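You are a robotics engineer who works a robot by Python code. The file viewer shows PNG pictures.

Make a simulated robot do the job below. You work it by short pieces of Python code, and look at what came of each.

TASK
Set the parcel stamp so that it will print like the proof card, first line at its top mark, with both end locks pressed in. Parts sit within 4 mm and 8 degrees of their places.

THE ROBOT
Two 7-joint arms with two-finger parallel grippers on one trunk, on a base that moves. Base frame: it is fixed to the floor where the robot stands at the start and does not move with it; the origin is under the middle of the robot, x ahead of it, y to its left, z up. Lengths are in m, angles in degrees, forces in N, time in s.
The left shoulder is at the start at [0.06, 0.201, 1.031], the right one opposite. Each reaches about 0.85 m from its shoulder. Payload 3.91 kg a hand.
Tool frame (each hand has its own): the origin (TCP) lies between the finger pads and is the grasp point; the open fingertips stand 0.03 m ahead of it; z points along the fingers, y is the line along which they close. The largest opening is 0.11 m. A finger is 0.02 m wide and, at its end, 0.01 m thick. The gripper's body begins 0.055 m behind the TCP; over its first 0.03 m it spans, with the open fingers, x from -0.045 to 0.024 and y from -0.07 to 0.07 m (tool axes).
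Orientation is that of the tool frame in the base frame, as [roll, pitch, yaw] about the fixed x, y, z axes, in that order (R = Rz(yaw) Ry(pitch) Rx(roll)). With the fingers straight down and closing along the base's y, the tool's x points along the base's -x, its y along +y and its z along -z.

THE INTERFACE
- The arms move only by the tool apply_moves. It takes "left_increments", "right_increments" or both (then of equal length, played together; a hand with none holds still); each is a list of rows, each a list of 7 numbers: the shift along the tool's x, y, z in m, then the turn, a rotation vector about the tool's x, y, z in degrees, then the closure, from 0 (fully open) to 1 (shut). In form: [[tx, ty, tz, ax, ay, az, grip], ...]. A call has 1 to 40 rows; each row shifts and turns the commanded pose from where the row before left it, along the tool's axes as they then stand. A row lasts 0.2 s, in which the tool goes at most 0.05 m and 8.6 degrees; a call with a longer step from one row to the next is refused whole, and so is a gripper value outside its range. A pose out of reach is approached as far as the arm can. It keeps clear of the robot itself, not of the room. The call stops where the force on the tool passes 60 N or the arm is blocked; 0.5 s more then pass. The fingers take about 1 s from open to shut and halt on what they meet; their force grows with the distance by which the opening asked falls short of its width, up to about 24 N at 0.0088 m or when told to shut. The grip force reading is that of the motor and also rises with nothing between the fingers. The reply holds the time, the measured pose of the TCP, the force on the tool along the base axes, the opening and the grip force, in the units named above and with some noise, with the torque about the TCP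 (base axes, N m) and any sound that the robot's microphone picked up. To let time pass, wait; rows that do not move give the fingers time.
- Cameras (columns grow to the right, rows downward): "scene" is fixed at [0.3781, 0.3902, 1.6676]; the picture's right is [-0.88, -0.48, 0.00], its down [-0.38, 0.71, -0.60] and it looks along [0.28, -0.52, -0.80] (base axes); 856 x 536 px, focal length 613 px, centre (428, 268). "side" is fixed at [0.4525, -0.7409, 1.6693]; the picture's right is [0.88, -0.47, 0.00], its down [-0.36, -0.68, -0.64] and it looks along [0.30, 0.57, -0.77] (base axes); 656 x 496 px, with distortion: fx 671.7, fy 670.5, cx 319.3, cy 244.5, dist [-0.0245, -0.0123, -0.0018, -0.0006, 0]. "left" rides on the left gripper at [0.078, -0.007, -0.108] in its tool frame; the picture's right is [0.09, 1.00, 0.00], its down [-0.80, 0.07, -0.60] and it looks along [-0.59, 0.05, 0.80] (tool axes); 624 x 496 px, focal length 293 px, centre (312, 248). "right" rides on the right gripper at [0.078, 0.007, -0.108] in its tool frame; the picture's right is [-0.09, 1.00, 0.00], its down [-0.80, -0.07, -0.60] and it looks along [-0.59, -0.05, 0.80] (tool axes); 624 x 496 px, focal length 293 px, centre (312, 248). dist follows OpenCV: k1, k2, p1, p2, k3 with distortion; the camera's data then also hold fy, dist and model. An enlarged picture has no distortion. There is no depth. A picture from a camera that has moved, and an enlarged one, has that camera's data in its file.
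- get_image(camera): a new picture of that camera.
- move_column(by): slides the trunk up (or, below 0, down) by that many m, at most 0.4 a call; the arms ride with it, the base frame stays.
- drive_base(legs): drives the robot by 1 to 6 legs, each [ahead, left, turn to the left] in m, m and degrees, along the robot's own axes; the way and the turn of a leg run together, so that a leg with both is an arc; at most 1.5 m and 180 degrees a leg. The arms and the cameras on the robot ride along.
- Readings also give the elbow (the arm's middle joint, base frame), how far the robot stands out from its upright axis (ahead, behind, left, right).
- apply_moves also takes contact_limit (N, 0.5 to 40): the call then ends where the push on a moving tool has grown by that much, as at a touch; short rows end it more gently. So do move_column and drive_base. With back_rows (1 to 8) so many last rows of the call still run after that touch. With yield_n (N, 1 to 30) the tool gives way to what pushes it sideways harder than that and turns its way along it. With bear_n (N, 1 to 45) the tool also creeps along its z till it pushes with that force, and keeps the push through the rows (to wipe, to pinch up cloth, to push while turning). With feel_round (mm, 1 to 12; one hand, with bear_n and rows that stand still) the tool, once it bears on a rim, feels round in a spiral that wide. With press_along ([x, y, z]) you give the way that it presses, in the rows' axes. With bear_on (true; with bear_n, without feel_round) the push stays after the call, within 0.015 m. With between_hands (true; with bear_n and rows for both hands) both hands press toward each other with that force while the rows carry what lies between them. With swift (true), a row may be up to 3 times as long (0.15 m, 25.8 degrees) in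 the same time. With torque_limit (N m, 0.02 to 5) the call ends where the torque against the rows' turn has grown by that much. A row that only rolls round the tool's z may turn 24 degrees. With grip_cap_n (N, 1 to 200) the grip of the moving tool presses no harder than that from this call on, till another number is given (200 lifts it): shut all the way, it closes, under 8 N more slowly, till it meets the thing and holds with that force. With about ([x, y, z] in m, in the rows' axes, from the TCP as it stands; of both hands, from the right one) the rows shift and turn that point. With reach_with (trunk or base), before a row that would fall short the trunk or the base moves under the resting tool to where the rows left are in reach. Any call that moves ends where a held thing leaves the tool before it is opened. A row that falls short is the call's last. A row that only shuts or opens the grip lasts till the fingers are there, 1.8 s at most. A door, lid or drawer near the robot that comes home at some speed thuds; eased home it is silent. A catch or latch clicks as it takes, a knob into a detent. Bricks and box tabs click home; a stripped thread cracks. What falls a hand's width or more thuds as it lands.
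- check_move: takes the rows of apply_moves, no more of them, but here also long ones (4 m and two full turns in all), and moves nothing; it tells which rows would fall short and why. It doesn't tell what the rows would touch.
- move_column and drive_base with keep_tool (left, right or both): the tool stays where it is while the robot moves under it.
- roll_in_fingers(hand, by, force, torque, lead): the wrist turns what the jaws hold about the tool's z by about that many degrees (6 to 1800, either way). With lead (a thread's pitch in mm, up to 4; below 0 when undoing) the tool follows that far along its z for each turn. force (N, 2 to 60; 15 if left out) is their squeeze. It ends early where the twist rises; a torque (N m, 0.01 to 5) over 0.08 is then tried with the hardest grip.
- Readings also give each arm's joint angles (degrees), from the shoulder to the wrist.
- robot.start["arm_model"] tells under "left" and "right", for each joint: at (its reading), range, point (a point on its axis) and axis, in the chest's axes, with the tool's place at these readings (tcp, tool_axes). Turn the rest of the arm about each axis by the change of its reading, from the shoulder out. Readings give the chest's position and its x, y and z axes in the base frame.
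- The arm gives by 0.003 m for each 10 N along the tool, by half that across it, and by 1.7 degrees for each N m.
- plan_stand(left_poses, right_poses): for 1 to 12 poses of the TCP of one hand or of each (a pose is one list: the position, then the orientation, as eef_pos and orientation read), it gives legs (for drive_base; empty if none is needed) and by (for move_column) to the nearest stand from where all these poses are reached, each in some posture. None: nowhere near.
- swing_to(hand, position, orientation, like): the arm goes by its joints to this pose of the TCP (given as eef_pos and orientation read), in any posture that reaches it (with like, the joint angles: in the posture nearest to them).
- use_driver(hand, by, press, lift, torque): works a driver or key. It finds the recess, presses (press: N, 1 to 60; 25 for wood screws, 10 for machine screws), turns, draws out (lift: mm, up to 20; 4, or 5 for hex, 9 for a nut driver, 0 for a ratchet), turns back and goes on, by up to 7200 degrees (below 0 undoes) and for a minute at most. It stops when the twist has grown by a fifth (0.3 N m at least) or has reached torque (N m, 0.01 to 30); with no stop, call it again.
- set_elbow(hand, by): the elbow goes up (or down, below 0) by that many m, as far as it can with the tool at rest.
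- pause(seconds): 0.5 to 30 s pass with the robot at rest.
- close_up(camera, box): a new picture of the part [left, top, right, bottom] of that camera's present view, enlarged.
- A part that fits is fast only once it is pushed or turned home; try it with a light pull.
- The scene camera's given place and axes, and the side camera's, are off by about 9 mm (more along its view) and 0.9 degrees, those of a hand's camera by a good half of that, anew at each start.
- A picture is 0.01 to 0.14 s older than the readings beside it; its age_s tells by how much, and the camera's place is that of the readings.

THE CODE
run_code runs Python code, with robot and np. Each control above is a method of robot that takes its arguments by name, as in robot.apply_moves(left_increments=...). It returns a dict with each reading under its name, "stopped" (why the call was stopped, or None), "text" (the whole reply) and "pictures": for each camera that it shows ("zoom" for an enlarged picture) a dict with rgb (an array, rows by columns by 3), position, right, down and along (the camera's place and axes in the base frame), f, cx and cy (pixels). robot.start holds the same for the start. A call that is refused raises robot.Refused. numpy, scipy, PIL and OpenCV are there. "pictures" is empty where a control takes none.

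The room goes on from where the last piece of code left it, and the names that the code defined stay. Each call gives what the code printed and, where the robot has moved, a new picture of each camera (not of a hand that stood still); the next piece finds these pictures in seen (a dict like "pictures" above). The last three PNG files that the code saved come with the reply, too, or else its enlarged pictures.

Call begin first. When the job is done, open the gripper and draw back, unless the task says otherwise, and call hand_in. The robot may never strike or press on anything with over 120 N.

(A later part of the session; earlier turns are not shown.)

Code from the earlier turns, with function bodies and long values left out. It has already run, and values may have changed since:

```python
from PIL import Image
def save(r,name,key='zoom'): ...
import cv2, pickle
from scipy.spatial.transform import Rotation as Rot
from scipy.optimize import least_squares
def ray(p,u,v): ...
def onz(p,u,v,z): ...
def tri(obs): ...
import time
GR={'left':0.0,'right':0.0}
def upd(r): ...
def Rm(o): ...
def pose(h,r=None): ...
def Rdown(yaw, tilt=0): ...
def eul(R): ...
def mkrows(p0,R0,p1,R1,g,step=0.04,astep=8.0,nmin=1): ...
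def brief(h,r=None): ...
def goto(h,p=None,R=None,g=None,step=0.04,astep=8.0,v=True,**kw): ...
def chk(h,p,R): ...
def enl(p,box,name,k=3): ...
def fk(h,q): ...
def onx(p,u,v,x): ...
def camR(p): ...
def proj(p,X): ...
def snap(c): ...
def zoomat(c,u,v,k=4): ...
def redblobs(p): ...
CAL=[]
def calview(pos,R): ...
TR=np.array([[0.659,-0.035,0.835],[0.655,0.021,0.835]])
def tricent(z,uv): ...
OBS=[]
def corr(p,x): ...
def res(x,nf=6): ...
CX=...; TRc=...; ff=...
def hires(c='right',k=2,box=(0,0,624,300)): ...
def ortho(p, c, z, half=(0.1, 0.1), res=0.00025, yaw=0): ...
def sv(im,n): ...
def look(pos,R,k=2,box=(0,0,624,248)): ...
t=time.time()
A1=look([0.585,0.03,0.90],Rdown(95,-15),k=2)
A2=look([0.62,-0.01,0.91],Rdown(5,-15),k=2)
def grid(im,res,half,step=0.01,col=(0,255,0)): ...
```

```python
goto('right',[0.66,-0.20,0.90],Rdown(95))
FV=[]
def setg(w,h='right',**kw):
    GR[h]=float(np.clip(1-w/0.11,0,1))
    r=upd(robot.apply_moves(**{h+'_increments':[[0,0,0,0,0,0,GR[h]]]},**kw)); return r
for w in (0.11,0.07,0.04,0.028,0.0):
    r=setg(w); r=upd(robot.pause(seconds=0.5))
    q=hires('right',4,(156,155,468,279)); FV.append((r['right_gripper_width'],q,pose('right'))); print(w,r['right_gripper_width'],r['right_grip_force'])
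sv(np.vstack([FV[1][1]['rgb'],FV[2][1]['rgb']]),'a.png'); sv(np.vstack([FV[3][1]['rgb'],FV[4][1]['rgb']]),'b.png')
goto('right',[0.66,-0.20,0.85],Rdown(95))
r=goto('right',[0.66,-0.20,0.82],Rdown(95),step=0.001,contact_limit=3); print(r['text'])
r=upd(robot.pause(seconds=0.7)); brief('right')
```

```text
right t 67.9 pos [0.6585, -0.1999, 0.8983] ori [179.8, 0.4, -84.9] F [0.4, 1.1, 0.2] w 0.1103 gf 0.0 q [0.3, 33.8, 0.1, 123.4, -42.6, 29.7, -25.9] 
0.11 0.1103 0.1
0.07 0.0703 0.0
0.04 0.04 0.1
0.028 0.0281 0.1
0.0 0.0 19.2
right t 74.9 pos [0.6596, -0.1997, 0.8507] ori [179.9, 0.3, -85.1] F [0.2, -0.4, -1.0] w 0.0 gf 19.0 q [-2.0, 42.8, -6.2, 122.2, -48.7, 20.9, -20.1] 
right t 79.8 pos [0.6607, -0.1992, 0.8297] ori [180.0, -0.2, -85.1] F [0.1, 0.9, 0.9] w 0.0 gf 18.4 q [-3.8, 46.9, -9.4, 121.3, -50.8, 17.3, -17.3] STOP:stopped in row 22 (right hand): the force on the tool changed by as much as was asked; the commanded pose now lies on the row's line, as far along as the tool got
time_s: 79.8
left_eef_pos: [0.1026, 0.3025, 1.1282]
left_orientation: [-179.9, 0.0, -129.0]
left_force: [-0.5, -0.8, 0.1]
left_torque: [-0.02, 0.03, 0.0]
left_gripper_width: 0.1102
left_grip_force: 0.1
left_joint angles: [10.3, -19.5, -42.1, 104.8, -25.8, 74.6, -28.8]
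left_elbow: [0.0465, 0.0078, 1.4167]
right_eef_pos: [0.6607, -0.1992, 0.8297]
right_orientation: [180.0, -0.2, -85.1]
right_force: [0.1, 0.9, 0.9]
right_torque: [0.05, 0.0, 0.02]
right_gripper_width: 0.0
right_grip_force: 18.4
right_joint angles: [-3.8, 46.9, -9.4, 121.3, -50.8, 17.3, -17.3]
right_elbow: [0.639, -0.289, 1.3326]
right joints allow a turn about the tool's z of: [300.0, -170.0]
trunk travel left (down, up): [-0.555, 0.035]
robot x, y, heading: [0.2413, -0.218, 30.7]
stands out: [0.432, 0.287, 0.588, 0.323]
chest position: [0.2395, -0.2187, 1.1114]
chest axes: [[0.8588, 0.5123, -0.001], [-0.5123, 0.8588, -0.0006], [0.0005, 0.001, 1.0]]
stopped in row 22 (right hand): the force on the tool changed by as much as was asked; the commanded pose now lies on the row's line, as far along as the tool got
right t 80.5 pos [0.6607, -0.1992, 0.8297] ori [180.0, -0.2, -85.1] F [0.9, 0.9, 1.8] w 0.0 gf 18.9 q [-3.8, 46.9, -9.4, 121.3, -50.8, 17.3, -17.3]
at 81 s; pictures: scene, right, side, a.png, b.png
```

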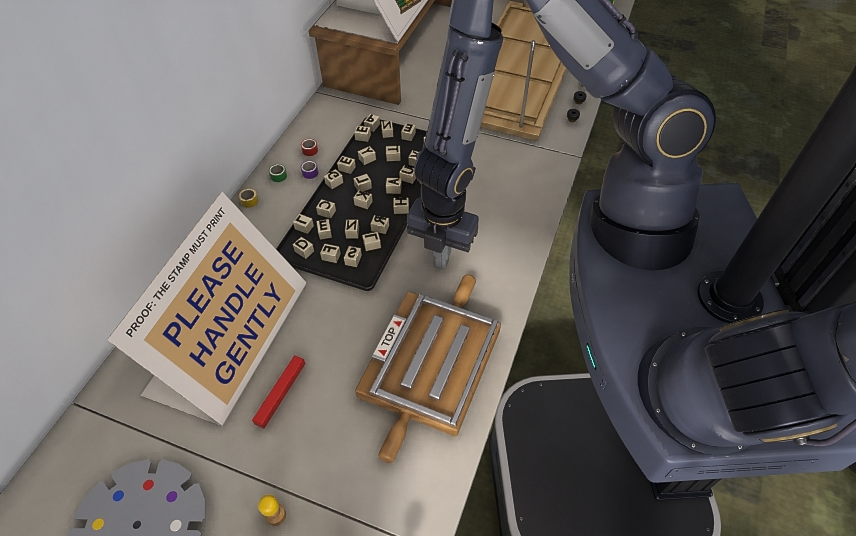

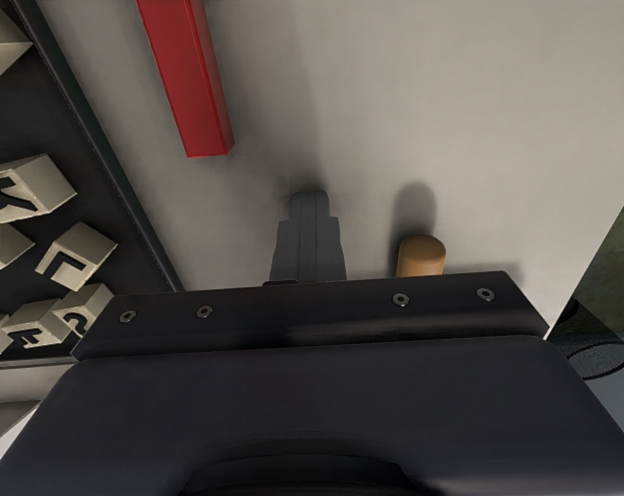

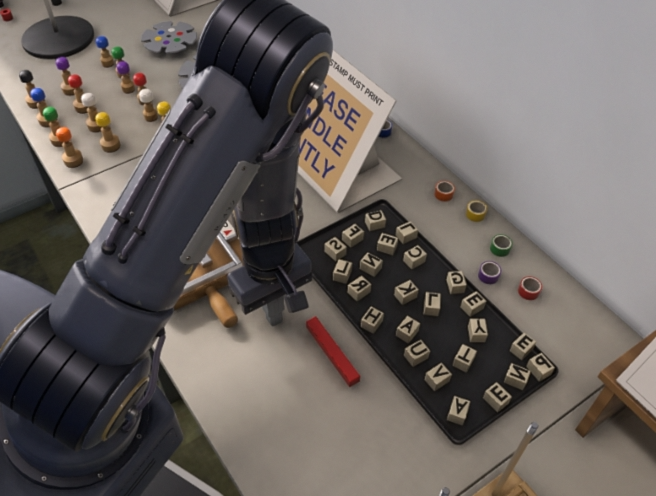

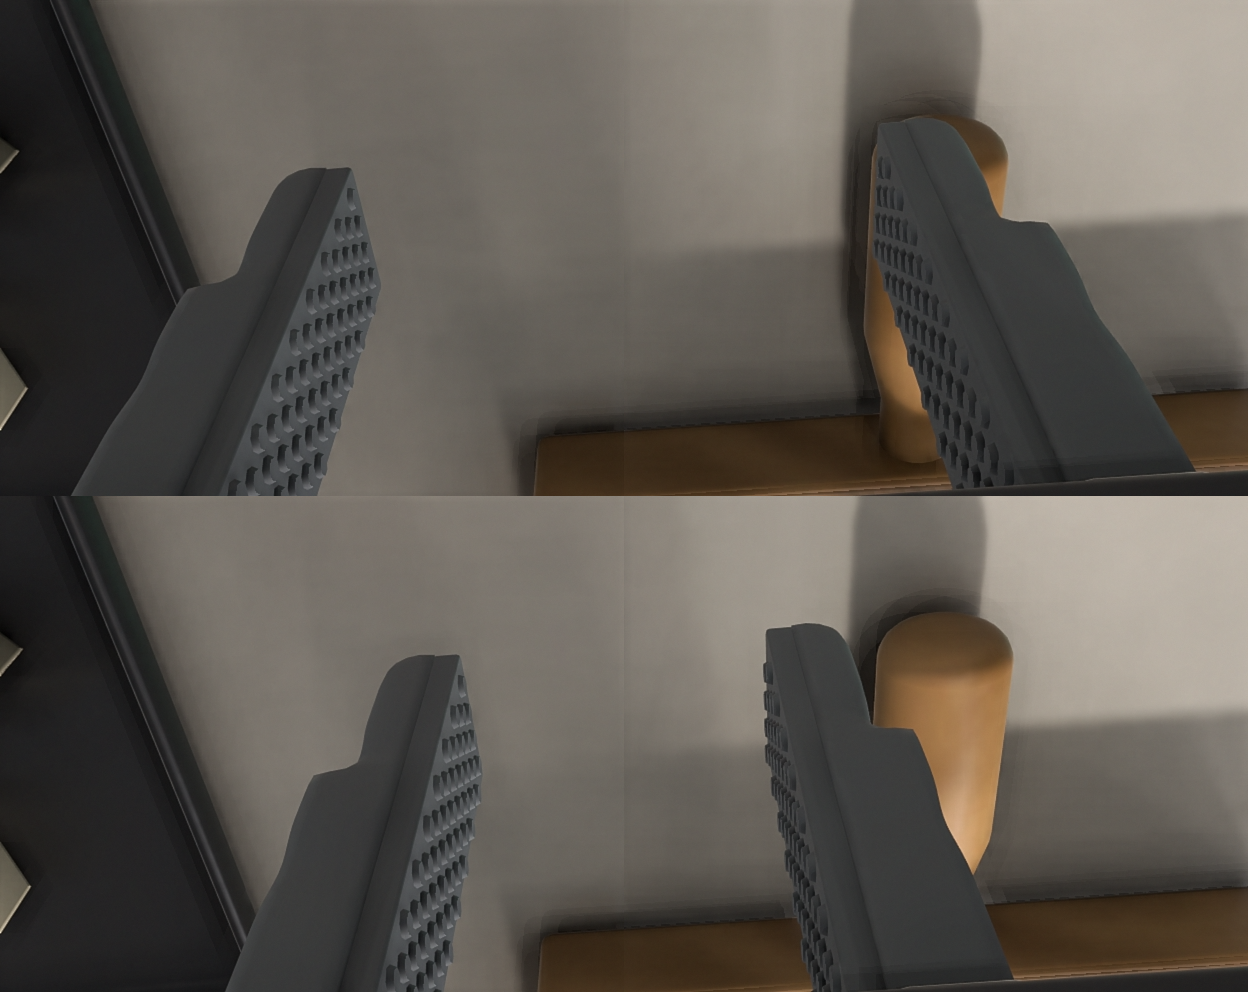

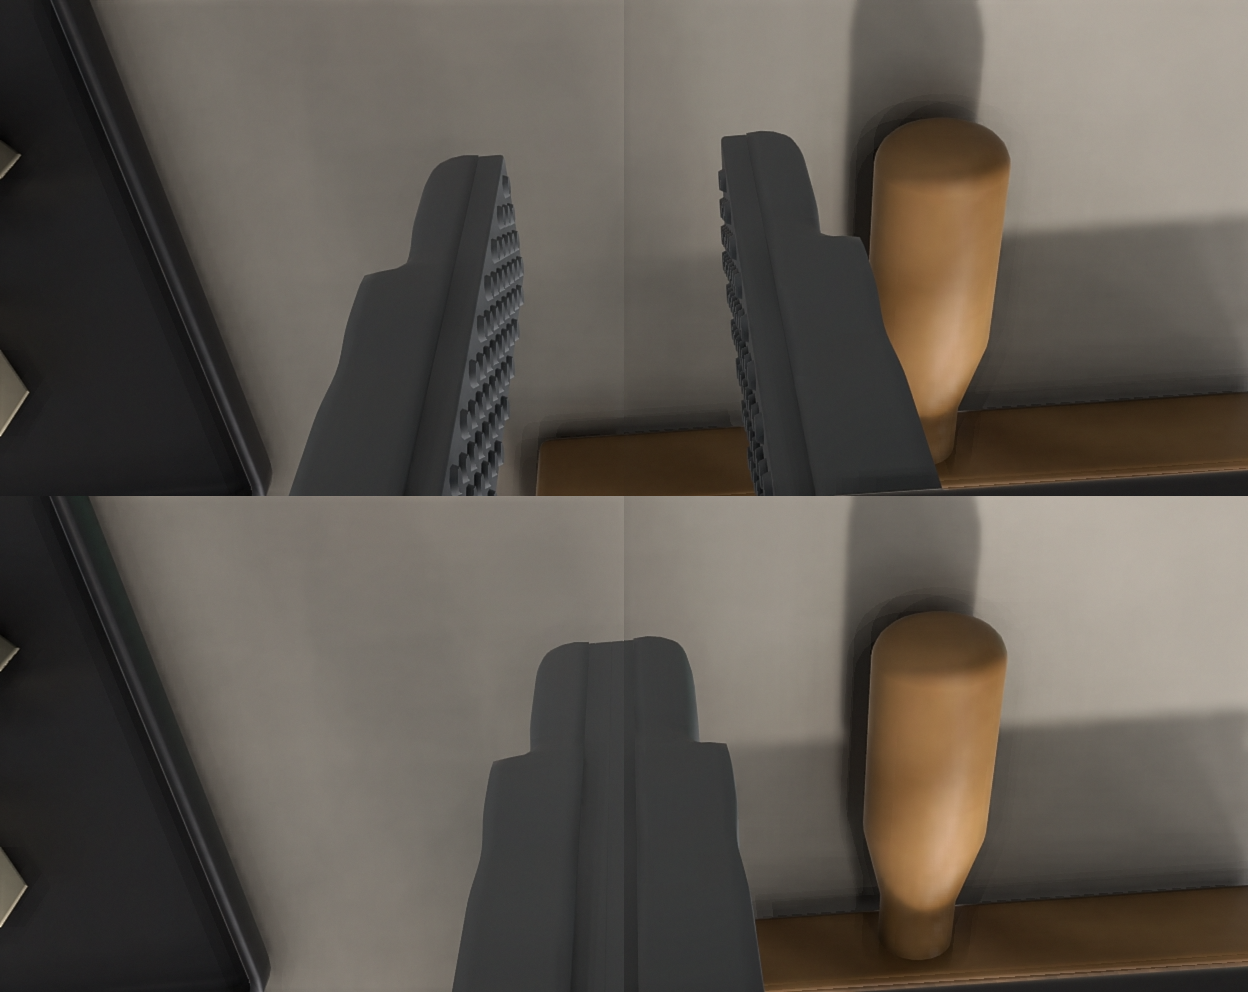

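```python
goto('right',[0.66,-0.20,0.90],Rdown(95))
# nominal camera in tool frame
Ts=[];Rs=[]
for cv in CAL:
    tp,tR=cv['pose'];Ts.append(tR.T@(cv['p']['position']-tp));Rs.append(Rot.from_matrix(tR.T@camR(cv['p'])))
TN=np.mean(Ts,0);RN=Rot.concatenate(Rs).mean().as_matrix();print(TN,np.std(Ts,0),RN.T)
def toolcam(q): 
    d=dict(q);d['position']=TN;d['right'],d['down'],d['along']=RN.T;return d
q4=toolcam(FV[1][1]);print(q4['f'],q4['cx'],q4['cy'])
q2=dict(q4);q2.update(f=A1['f'],cx=A1['cx'],cy=A1['cy'])
FO=[(q4,.0703,1,-1,350,168),(q4,.0703,-1,-1,381,287),(q4,.0703,1,1,879,123),(q4,.04,1,-1,459,159),(q4,.04,-1,-1,482,278),(q4,.04,1,1,766,133),(q4,.0281,1,-1,502,156),(q4,.0281,1,1,722,137),(q4,.0281,-1,-1,524,272),
    (q2,.1103,1,-1,416,401),(q2,.1103,-1,-1,435,458),(q2,.1103,1,1,828,366),(q2,.1103,-1,1,821,426)]
def res2(x):
    out=list(res(x[:12])/3.5)
    for q,w,sx,sy,u,v in FO:
        out+=list((proj(corr(q,x[6:12]),[sx*x[12],sy*(w/2+x[13]),0.03])[0]-[u,v])/1.2)
    return np.array(out)
s=least_squares(res2,np.r_[TRc.ravel(),CX,0.01,0.001],x_scale=0.001)
J=s.jac; sd=np.sqrt(np.diag(np.linalg.inv(J.T@J)))
print(s.x,'\n',sd,'\n',s.fun[58:].round(1),np.std(s.fun[:58]))
CX=s.x[6:12].copy();TRc=s.x[:6].reshape(2,3).copy()
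goto('right',[0.5765,-0.01,0.90],Rdown(95))
goto('right',[0.5765,-0.01,0.875],Rdown(95))
```

```text
right t 81.5 pos [0.6597, -0.1986, 0.8994] ori [180.0, -0.2, -85.0] F [0.2, -0.1, -0.4] w 0.0 gf 18.5 q [-0.8, 33.8, -0.7, 123.4, -43.0, 30.0, -24.9] 
[ 0.077   0.0067 -0.1091] [0.0009 0.0011 0.001 ] [[-0.0878  0.9961  0.0005]
 [-0.8011 -0.0703 -0.5944]
 [-0.5921 -0.0526  0.8042]]
1171.3 624.0 372.0
[ 0.6574 -0.0325  0.8363  0.6528  0.0247  0.8364  0.0011  0.002  -0.0059 -0.0024 -0.0014  0.0013  0.0095  0.0008] 
 [0.0002 0.0002 0.0005 0.0002 0.0002 0.0006 0.0004 0.0004 0.0005 0.0023 0.0022 0.0014 0.0001 0.0001] 
 [ 0.2 -0.3 -0.9 -1.7  0.9  0.9  0.7 -0.3  0.3 -0.8  0.1  0.4  1.  -0.8 -0.2  0.1 -0.9  1.6 -0.3 -1.1  0.  -0.3  0.2 -0.2 -0.5  1.7] 1.0727055083377788
right t 83.2 pos [0.5763, -0.009, 0.9027] ori [179.8, -0.2, -85.2] F [-0.3, -0.7, 0.1] w 0.0 gf 18.7 q [-25.9, 51.4, 5.5, 105.3, -35.3, 39.5, -3.7] 
right t 83.9 pos [0.5767, -0.0119, 0.8752] ori [-179.8, -0.1, -84.5] F [0.2, -0.4, 0.0] w 0.0 gf 19.1 q [-26.1, 55.0, 3.4, 105.5, -37.6, 35.1, -2.5]
at 84 s; pictures: scene, right, side
```

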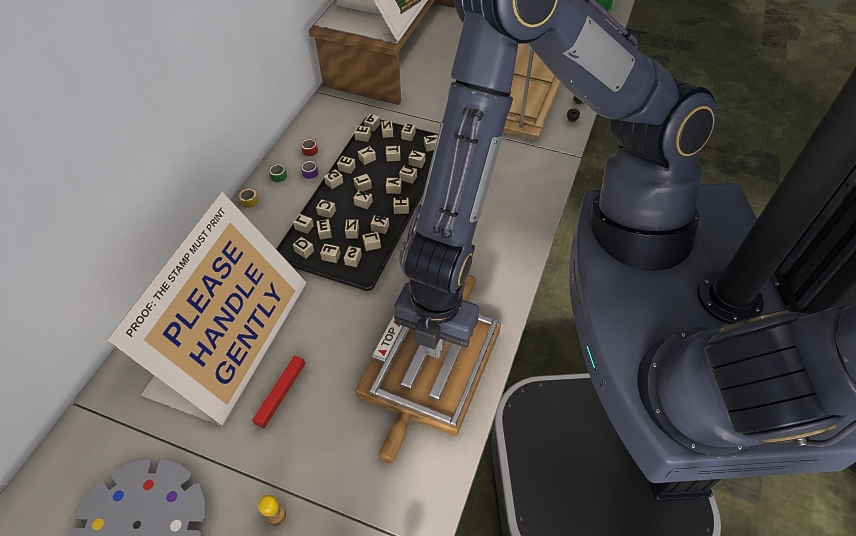

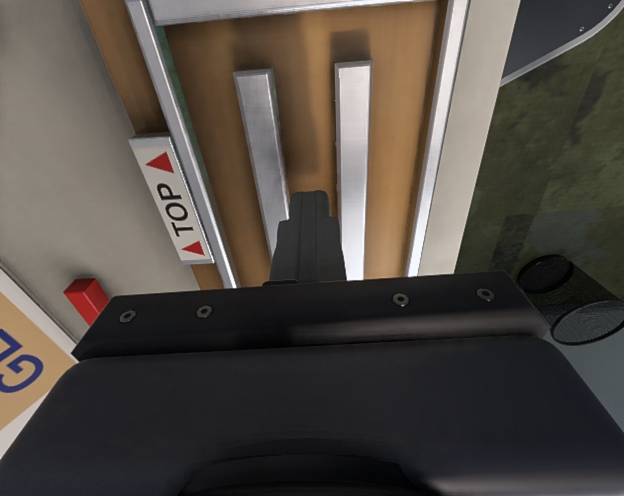

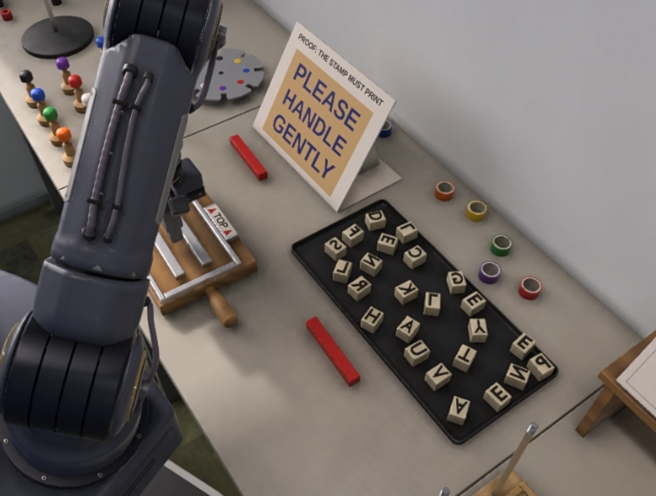

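```python
print((np.array(Ts)-TN).round(4)*1000)
print(np.degrees([(Rot.from_matrix(RN).inv()*r).as_rotvec() for r in Rs]).round(2))
def fromtcp(z,tp,tR):
    d=dict(z);d['position']=tp+tR@TN;d['right'],d['down'],d['along']=(tR@RN).T;return d
OBS0=OBS
OBS=[(vi,k,fromtcp(z,*CAL[vi]['pose']),uv) for vi,k,z,uv in OBS0]
s=least_squares(res2,np.r_[TRc.ravel(),CX,0.01,0.001],x_scale=0.001)
print(s.x,np.std(s.fun[:58])*3.5)
print((s.fun[:58]*3.5).round(1))
OBS1=OBS;OBS=OBS0
```

```text
[[ 0.8 -0.1  0.3]
 [-0.7 -0.6 -0.8]
 [ 0.5 -1.7  1.5]
 [ 1.4 -0.5  0.6]
 [ 0.9 -0.7 -0.8]
 [-1.  -0.8 -0.5]
 [-0.6 -1.5  1.5]
 [-0.9  0.3 -1.7]
 [-0.3  1.2 -1.9]
 [-0.3  0.   0.1]
 [-1.7  1.9  1.2]
 [ 1.   2.3 -0.3]
 [ 1.1 -0.9  0.9]
 [-0.5  1.1  0.1]
 [ 0.4 -0.1 -0.1]]
[[-0.02 -0.03  0.11]
 [ 0.29 -0.13  0.09]
 [-0.16  0.03 -0.05]
 [-0.12  0.08 -0.05]
 [-0.01 -0.02  0.02]
 [-0.15 -0.    0.04]
 [-0.06  0.06 -0.13]
 [ 0.03  0.09  0.05]
 [ 0.14  0.04 -0.09]
 [ 0.05 -0.12 -0.09]
 [-0.01 -0.06 -0.04]
 [ 0.06 -0.02  0.13]
 [-0.09  0.06 -0.13]
 [-0.09  0.05  0.11]
 [ 0.12  0.    0.01]]
[ 0.6567 -0.033   0.8383  0.6524  0.0237  0.8386  0.0012  0.0009 -0.0069 -0.0094 -0.002   0.0018  0.0096  0.0009] 4.193757988925203
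[ 6.7 -7.3  5.2 -6.7 -6.   3.2 -4.8  2.6 -3.1 -1.1 -0.9 -2.2  2.7 -0.9  3.5 -0.2 -4.4  3.  -4.8  3.2  3.4  5.3  3.5  4.4 -5.4  2.8 -4.5  1.6 -2.   2.5 -1.4
  3.  -7.8  0.3 -5.   0.5  1.8 -1.   2.3 -0.2  2.3 -0.7  1.1 -0.7  7.7  1.3  9.4  2.7 -7.5 -5.3 -9.2 -4.3  3.  -4.  -6.3 -2.1 -4.2 -1.3]
at 84 s; pictures: none, as the robot has not moved
```

```python
def mixcam(z,tp,tR):
    d=dict(z);d['position']=(np.array(z['position'])+tp+tR@TN)/2
    R=Rot.from_matrix([camR(z),tR@RN]).mean().as_matrix();d['right'],d['down'],d['along']=R.T;return d
OBS=[(vi,k,mixcam(z,*CAL[vi]['pose']),uv) for vi,k,z,uv in OBS0]
s=least_squares(res2,np.r_[TRc.ravel(),CX,0.01,0.001],x_scale=0.001)
print(s.x,np.std(s.fun[:58])*3.5, s.fun[58:].round(1))
CX=s.x[6:12].copy();TRc=s.x[:6].reshape(2,3).copy()
TC=TN+RN@CX[:3];RC=RN@Rot.from_rotvec(CX[3:]).as_matrix();print(TC,RC.T)
def down(h,dz,lim=3,step=0.001,**kw):
    p0,R0=pose(h); n=int(np.ceil(abs(dz)/step)); d=R0.T@np.array([0,0,-dz/n])
    rows=[[*d.tolist(),0,0,0,GR[h]]]*n
    for i in range(0,n,40):
        r=upd(robot.apply_moves(**{h+'_increments':rows[i:i+40]},contact_limit=lim,**kw))
        if r['stopped']: break
    return r
def rel(h,d,dyaw=0,step=0.02,**kw):
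    p0,R0=pose(h)
    R1=Rot.from_euler('z',dyaw,degrees=True).as_matrix()@R0
    return upd(robot.apply_moves(**{h+'_increments':mkrows(p0,R0,p0+np.array(d,float),R1,GR[h],step)},**kw))
r=down('right',0.03);brief('right');upd(robot.pause(seconds=0.5));brief('right')
B1=corr(mixcam(hires('right',2,(0,0,624,248)),*pose('right')),CX);sv(B1['rgb'],'a.png')
rel('right',[0,0,0.022]);rel('right',[0.0235,0.002,0]);brief('right')
r=down('right',0.025);brief('right');upd(robot.pause(seconds=0.5));brief('right')
B2=corr(mixcam(hires('right',2,(0,0,624,248)),*pose('right')),CX);sv(B2['rgb'],'b.png')
rel('right',[0,0,0.03]);brief('right')
```

```text
[ 0.6571 -0.0328  0.8373  0.6526  0.0242  0.8375  0.0011  0.0015 -0.0064 -0.0059 -0.0017  0.0016  0.0095  0.0008] 3.345326127656817 [ 0.3 -0.2 -0.7 -1.7  0.9  0.9  0.6 -0.2  0.4 -0.7  0.3  0.4  0.8 -0.7  0.   0.1 -0.9  1.7 -0.1 -1.   0.3 -0.3  0.1 -0.2 -0.7  1.7]
[ 0.0795  0.0081 -0.1151] [[-0.0901  0.9959  0.0009]
 [-0.7975 -0.0716 -0.5991]
 [-0.5966 -0.0547  0.8007]]
right t 87.8 pos [0.5766, -0.0107, 0.8576] ori [-179.8, 0.0, -84.6] F [-0.5, -0.6, 0.3] w 0.0 gf 18.8 q [-26.4, 57.3, 2.1, 105.3, -38.5, 32.7, -1.6] STOP:stopped in row 17 (right hand): the force on the tool changed by as much as was asked; the commanded pose now lies on the row's line, as far along as the tool got
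right t 88.3 pos [0.5766, -0.0107, 0.8577] ori [-179.8, 0.0, -84.6] F [0.2, -0.5, 0.2] w 0.0 gf 18.6 q [-26.4, 57.3, 2.1, 105.3, -38.5, 32.7, -1.5] 
right t 90.1 pos [0.5984, -0.0104, 0.881] ori [-179.8, 0.0, -84.6] F [0.1, -0.5, -0.7] w 0.0 gf 18.4 q [-23.3, 54.4, 4.0, 103.1, -36.9, 37.4, -6.3] 
right t 93.6 pos [0.5998, -0.0091, 0.8687] ori [-179.8, 0.0, -84.6] F [0.3, 0.3, -0.5] w 0.0 gf 18.4 q [-23.4, 56.2, 3.3, 102.7, -37.6, 35.9, -5.8] STOP:stopped in row 15 (right hand): the force on the tool changed by as much as was asked; the commanded pose now lies on the row's line, as far along as the tool got
right t 94.1 pos [0.5998, -0.0092, 0.8687] ori [-179.8, 0.0, -84.6] F [-0.5, -0.2, 0.1] w 0.0 gf 18.5 q [-23.4, 56.1, 3.2, 102.7, -37.6, 35.9, -5.8] 
right t 94.9 pos [0.6009, -0.0099, 0.8978] ori [-179.8, 0.0, -84.6] F [0.0, 0.4, -0.4] w 0.0 gf 18.9 q [-23.3, 52.0, 5.0, 103.1, -35.8, 39.8, -7.3]
at 95 s; pictures: scene, right, side, a.png, b.png
```

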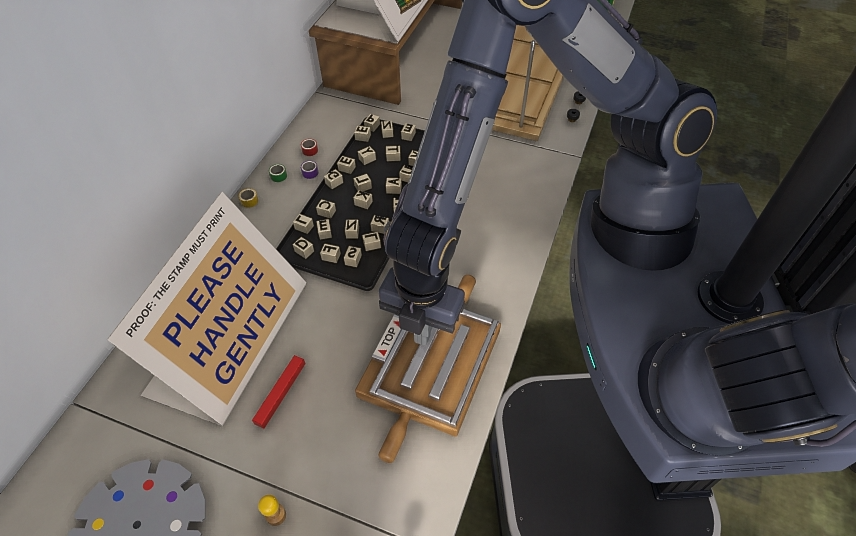

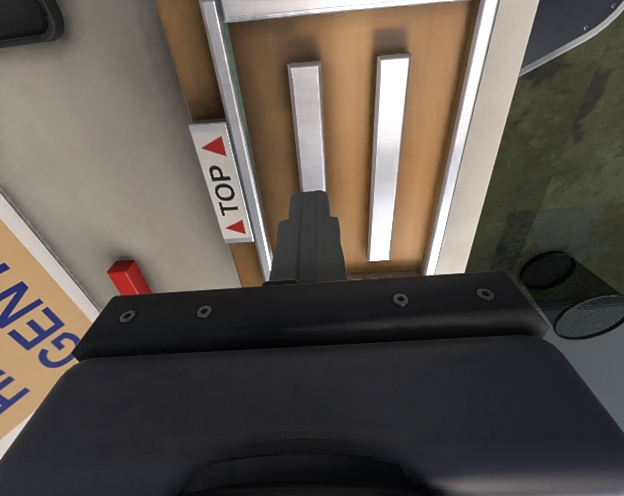

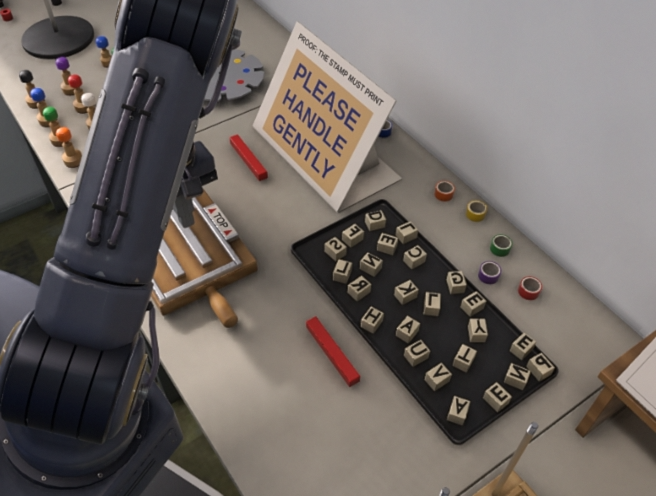

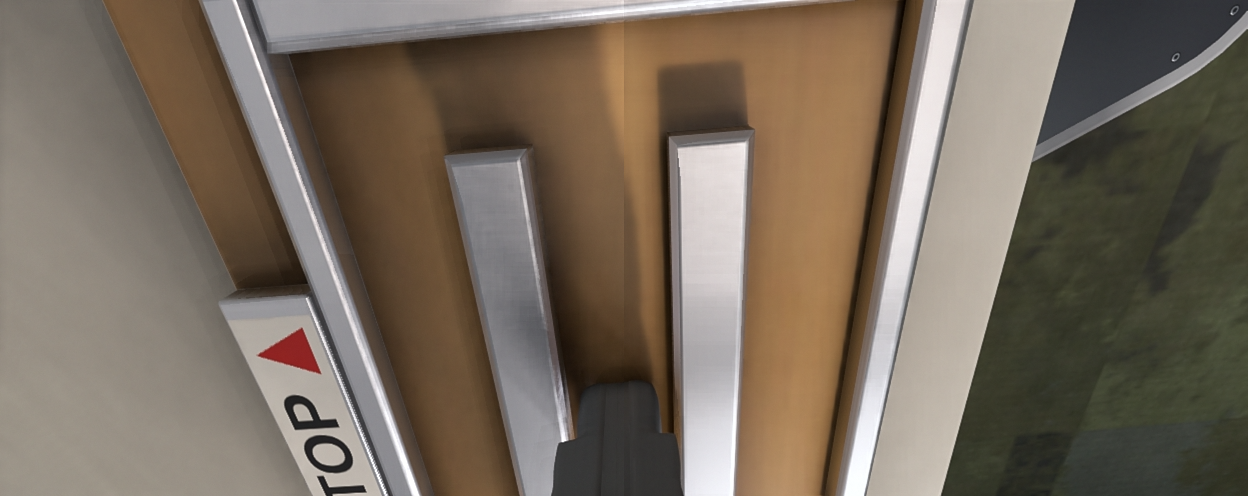

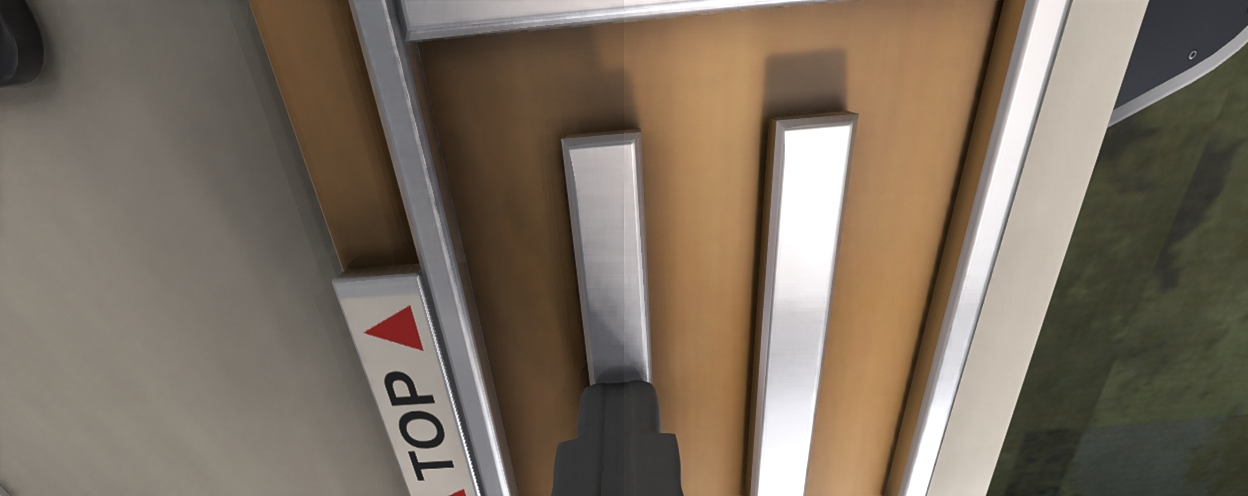

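```python
def grab(k=2,box=(0,0,624,248)):
    tp=pose('right'); q=corr(mixcam(hires('right',k,box),*tp),CX); q['tcp']=tp; return q
def look(pos,R,k=2,box=(0,0,624,248),g=None):
    goto('right',pos,R,v=False,g=g); upd(robot.pause(seconds=0.5)); brief('right')
    return grab(k,box)
goto('right',[0.70,-0.15,0.96],Rdown(50),g=0)
T1=look([0.89,-0.18,0.93],Rdown(5))
T2=look([0.91,-0.29,0.93],Rdown(5))
T3=look([0.92,-0.40,0.93],Rdown(5))
sv(T1['rgb'],'a.png');sv(T2['rgb'],'b.png');sv(T3['rgb'],'c.png')
```

```text
right t 96.6 pos [0.6987, -0.1514, 0.9586] ori [179.6, 0.2, -130.0] F [0.4, -0.2, 0.3] w 0.1099 gf 0.1 q [-10.7, 31.5, -5.7, 110.5, -24.8, 42.6, 5.6] 
right t 98.9 pos [0.8906, -0.1803, 0.9315] ori [180.0, 0.0, -175.0] F [-0.1, -0.5, -0.3] w 0.1099 gf 0.1 q [1.5, 50.1, -13.7, 71.9, -11.2, 55.7, 21.8] 
right t 100.9 pos [0.9102, -0.2892, 0.9294] ori [180.0, 0.0, -175.0] F [-0.2, -0.6, 0.7] w 0.1099 gf 0.1 q [12.9, 45.2, -13.7, 74.0, -10.9, 54.4, 9.6] 
right t 102.5 pos [0.9187, -0.3996, 0.931] ori [179.9, 0.0, -175.0] F [0.0, 0.4, 1.2] w 0.1099 gf 0.0 q [25.1, 42.1, -13.1, 72.3, -9.4, 55.3, -3.5]
at 102 s; pictures: scene, right, side, a.png, b.png, c.png
```

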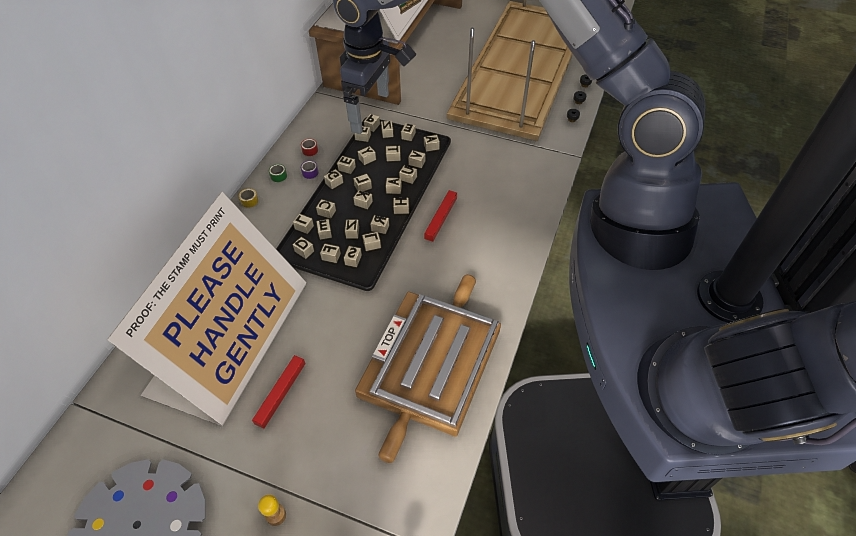

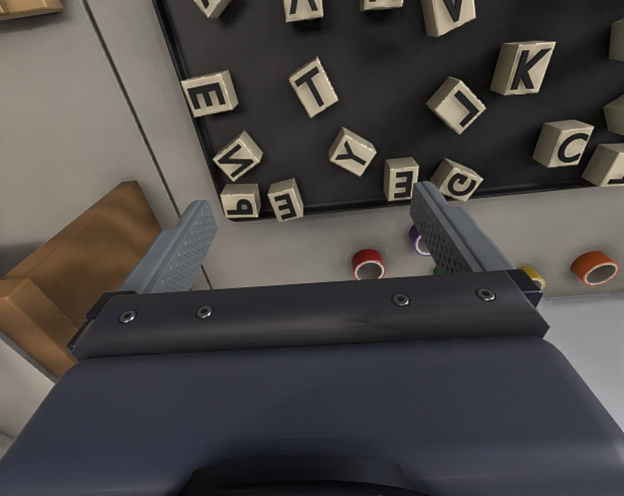

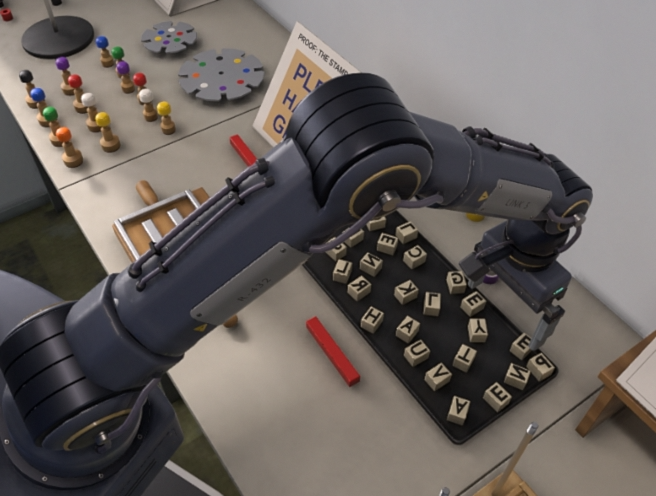

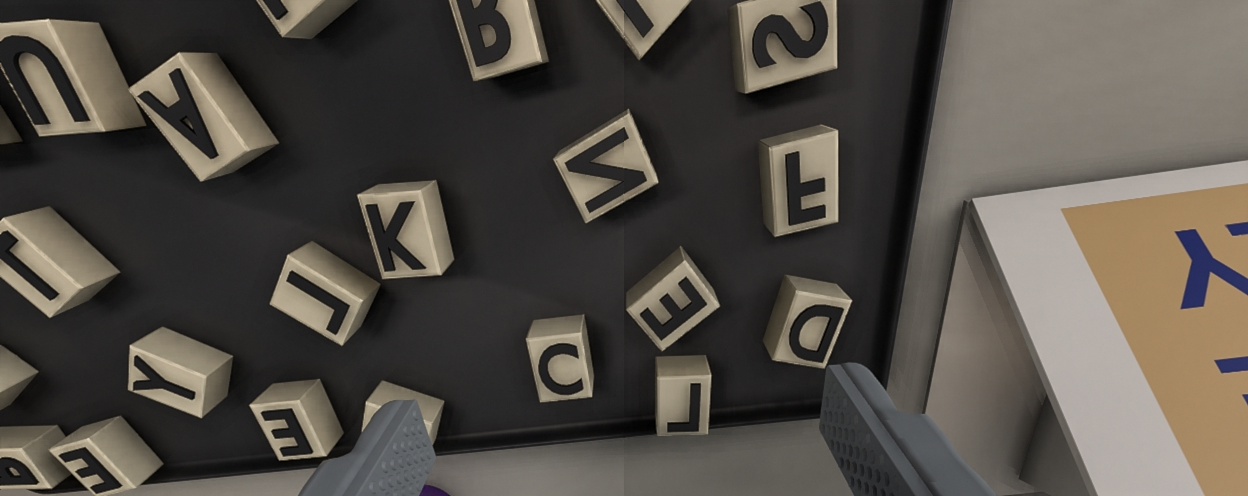

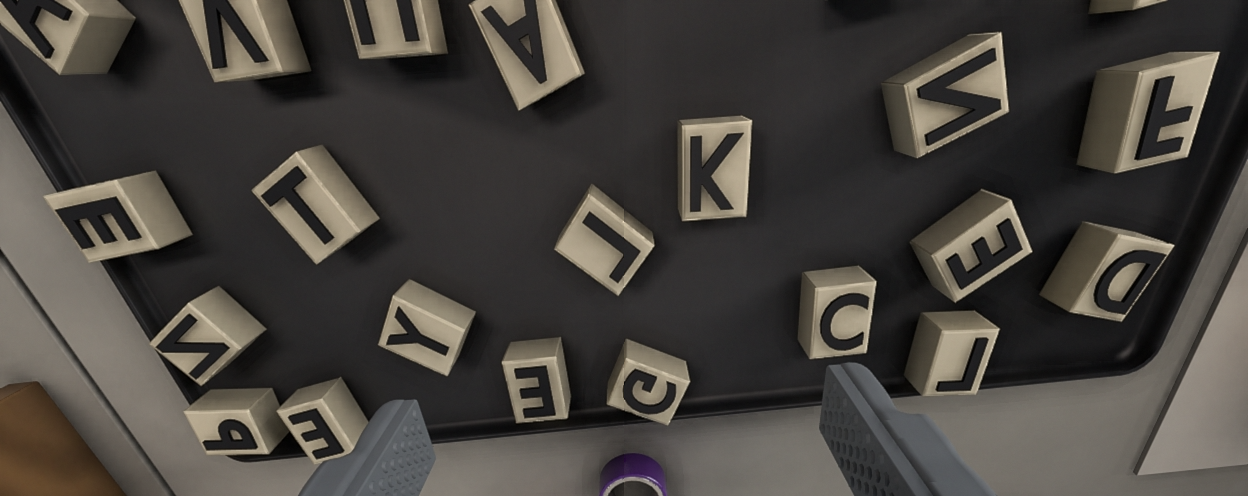

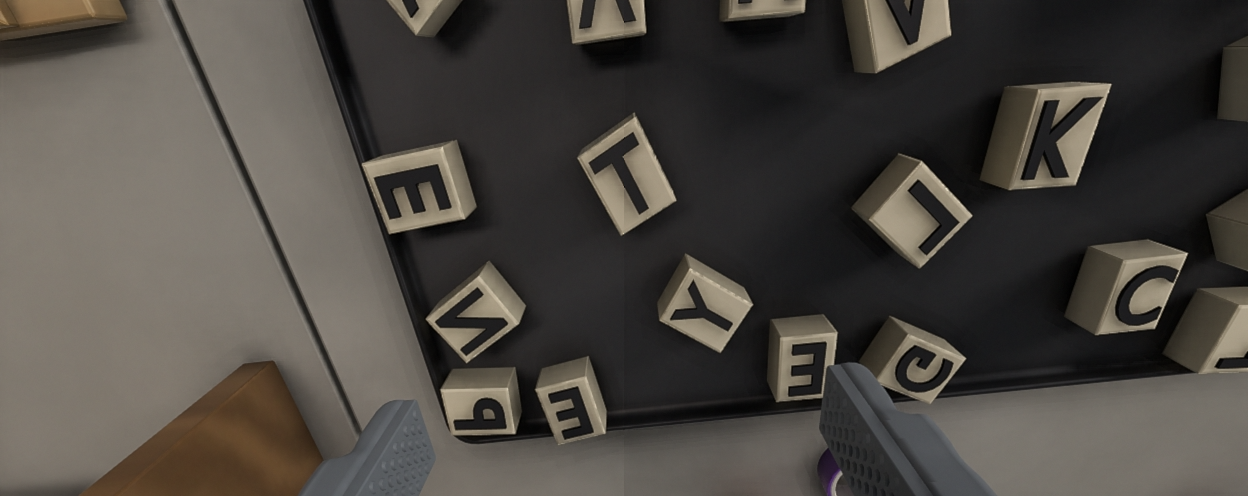

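```python
K=[tri([(T1,*a),(T2,*b),(T3,*c)]) for a,b,c in zip([(357,192),(414,189),(440,274),(383,279)],[(679,126),(751,122),(746,216),(682,221)],[(1038,88),(1110,83),(1076,184),(1010,190)])]
for k in K: print(k)
Kp=np.array([k[0] for k in K]);print(np.linalg.norm(Kp-np.roll(Kp,1,0),axis=1))
print('K bottom',tri([(T2,678,118),(T3,1003,87)]),tri([(T1,437,181),(T2,752,116)]))
T4=look([0.85,-0.40,0.93],Rdown(5))
T5=look([0.84,-0.29,0.93],Rdown(5))
T6=look([0.82,-0.17,0.93],Rdown(5))
sv(T4['rgb'],'a.png');sv(T5['rgb'],'b.png');sv(T6['rgb'],'c.png')
```

```text
(array([ 0.8471, -0.2706,  0.8249]), [0.0005, 0.0006, 0.0001])
(array([ 0.8459, -0.2496,  0.8273]), [0.0008, 0.0014, 0.0007])
(array([ 0.8736, -0.2469,  0.8261]), [0.0003, 0.0006, 0.0003])
(array([ 0.8753, -0.2685,  0.8259]), [0.0001, 0.0003, 0.0001])
[0.0283 0.0212 0.0279 0.0216]
K bottom (array([ 0.8474, -0.2693,  0.8019]), [0.0002, 0.0002]) (array([ 0.8454, -0.2458,  0.8139]), [0.0004, 0.0004])
right t 103.9 pos [0.8498, -0.401, 0.9313] ori [179.9, 0.0, -175.0] F [0.7, 0.1, 0.4] w 0.1099 gf 0.0 q [22.8, 32.9, -14.9, 90.9, -11.6, 46.0, -1.4] 
right t 105.5 pos [0.8386, -0.2904, 0.9298] ori [-179.7, 0.2, -175.1] F [0.0, -0.5, -0.3] w 0.1099 gf 0.1 q [8.4, 36.9, -15.9, 92.7, -13.7, 44.9, 14.4] 
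right t 107.2 pos [0.8193, -0.172, 0.9287] ori [180.0, 0.0, -175.2] F [0.2, -0.3, 0.4] w 0.1099 gf 0.1 q [-4.9, 43.8, -15.3, 88.6, -12.9, 47.1, 28.5]
at 107 s; pictures: scene, right, side, a.png, b.png, c.png
```

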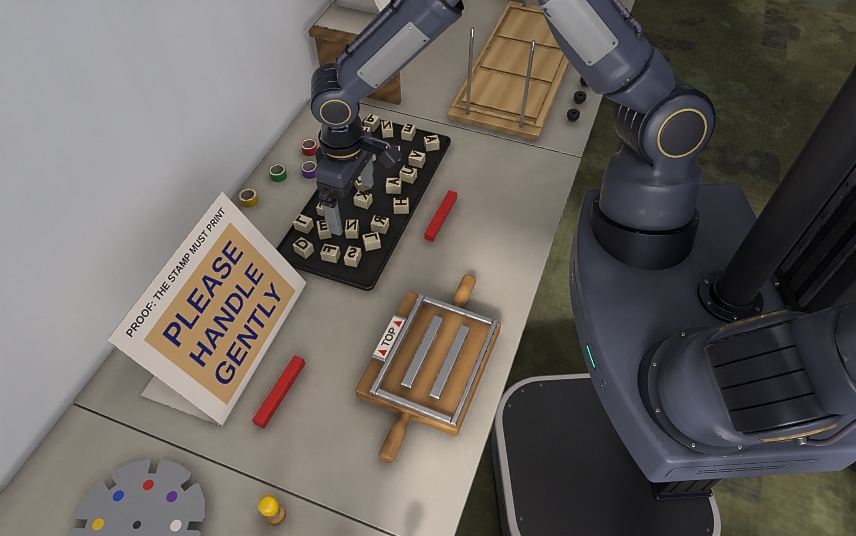

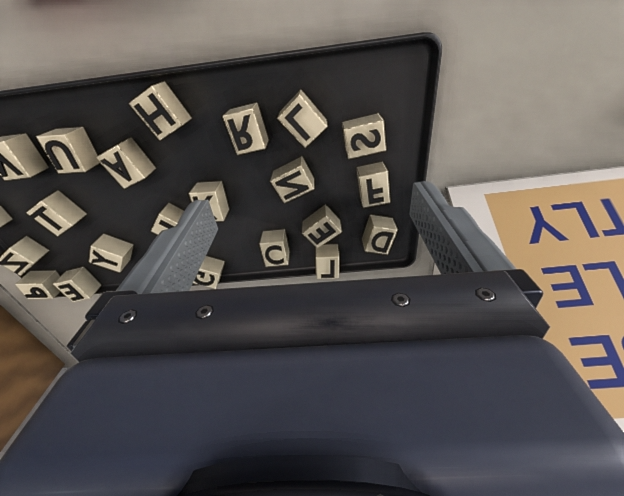

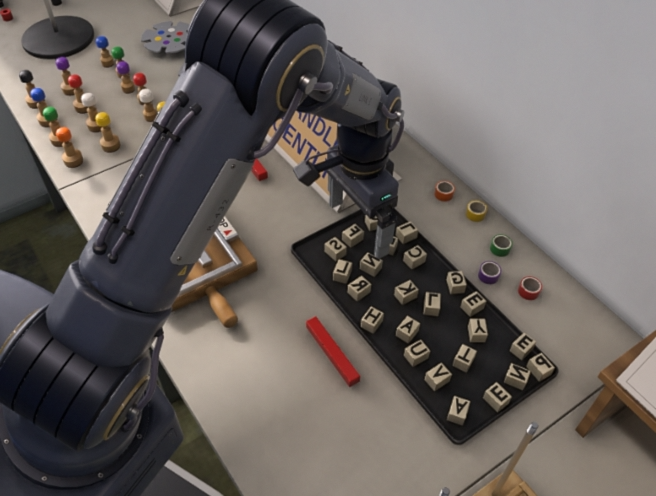

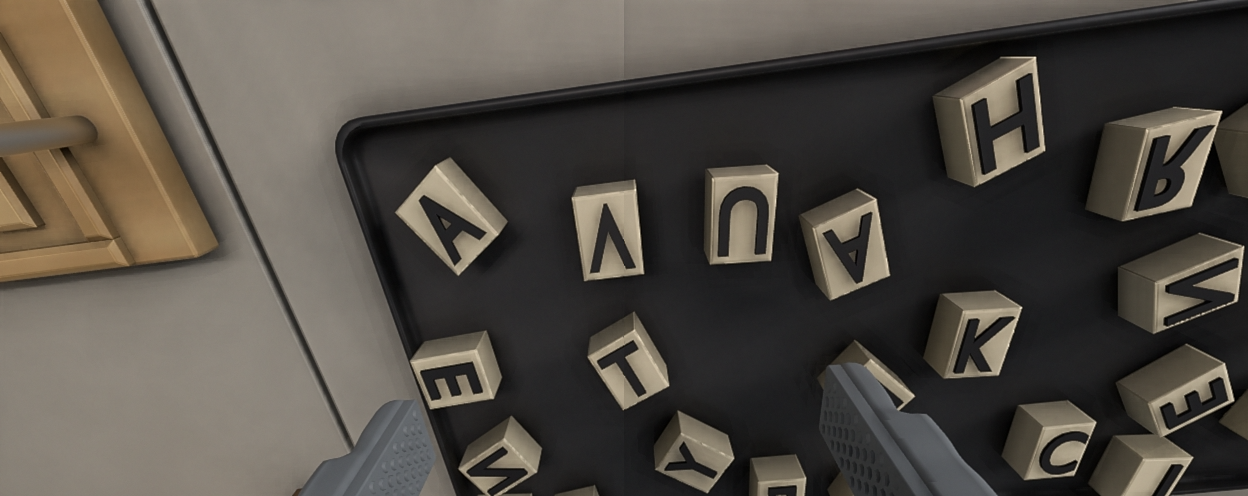

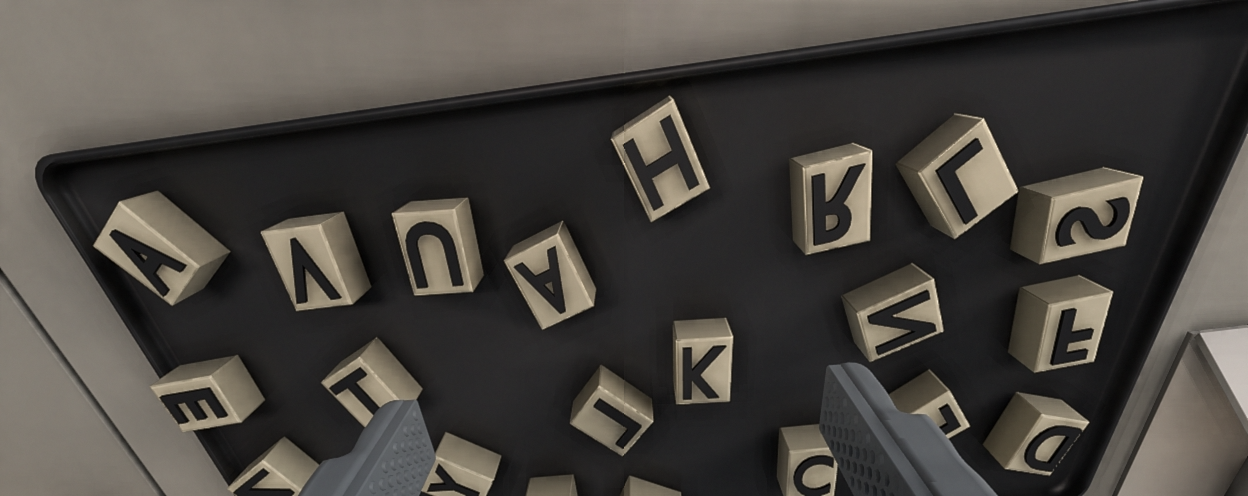

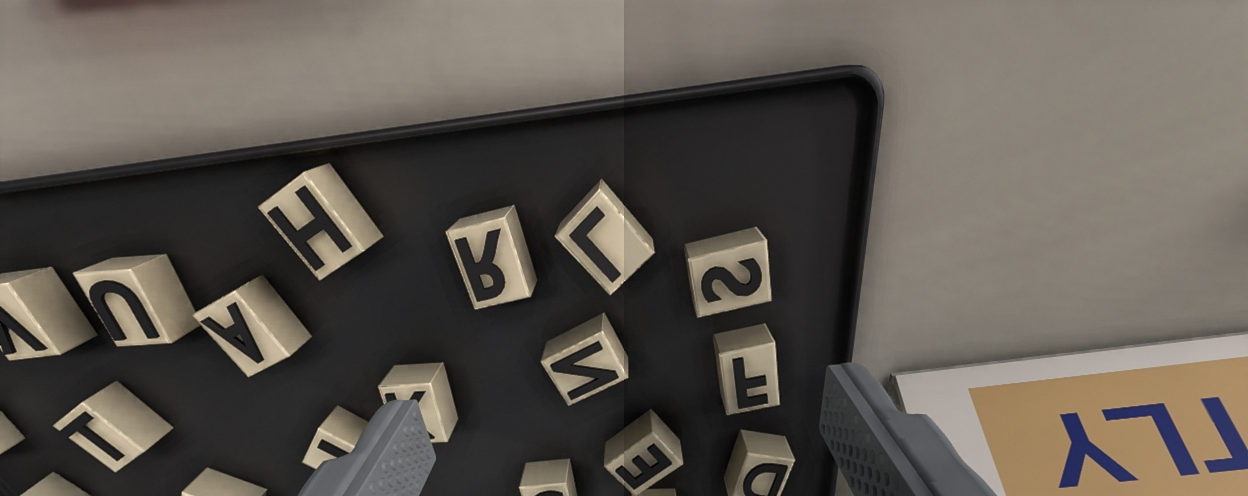

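```python
TV=[T1,T2,T3,T4,T5,T6]
def fingermask(q):
    # pixels hidden by the open fingers and body (base picture coordinates)
    k=q['f']/292.83; H,W=q['rgb'].shape[:2]; m=np.ones((H,W),np.uint8)
    for poly in ([(190,196),(212,197),(221,230),(200,295),(110,295),(155,228)],[(410,180),(434,178),(465,203),(520,275),(438,278),(407,215)],[(0,300),(110,290),(530,266),(624,300),(624,496),(0,496)]):
        P=(np.array(poly,float)-[312,248])*k+[q['cx'],q['cy']]; cv2.fillPoly(m,[P.astype(np.int32)],0)
    return m
def mosaic(views,c,z,half,res,yaw=0):
    best=None
    a=np.radians(yaw);up=np.array([np.cos(a),np.sin(a)]);rt=np.array([np.sin(a),-np.cos(a)])
    nx,ny=int(round(2*half[0]/res)),int(round(2*half[1]/res))
    U,V=np.meshgrid((np.arange(nx)+0.5)*res-half[0],half[1]-(np.arange(ny)+0.5)*res)
    X=np.array(c[:2])+U[...,None]*rt+V[...,None]*up
    out=np.zeros((ny,nx,3),np.uint8);bd=np.full((ny,nx),9.)
    for q in views:
        im=ortho(q,c,z,half,res,yaw); m=ortho(dict(q,rgb=fingermask(q)*255),c,z,half,res,yaw)>250
        d=np.linalg.norm(X-q['position'][:2],axis=-1); d[~m]=9
        s=d<bd; out[s]=im[s]; bd[s]=d[s]
    return out
M=mosaic(TV,(0.865,-0.28),0.826,(0.22,0.14),0.00033333)
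sv(grid(M,0.00033333,(0.22,0.14),0.02),'a.png')
```

```text
at 107 s; pictures: a.png
```

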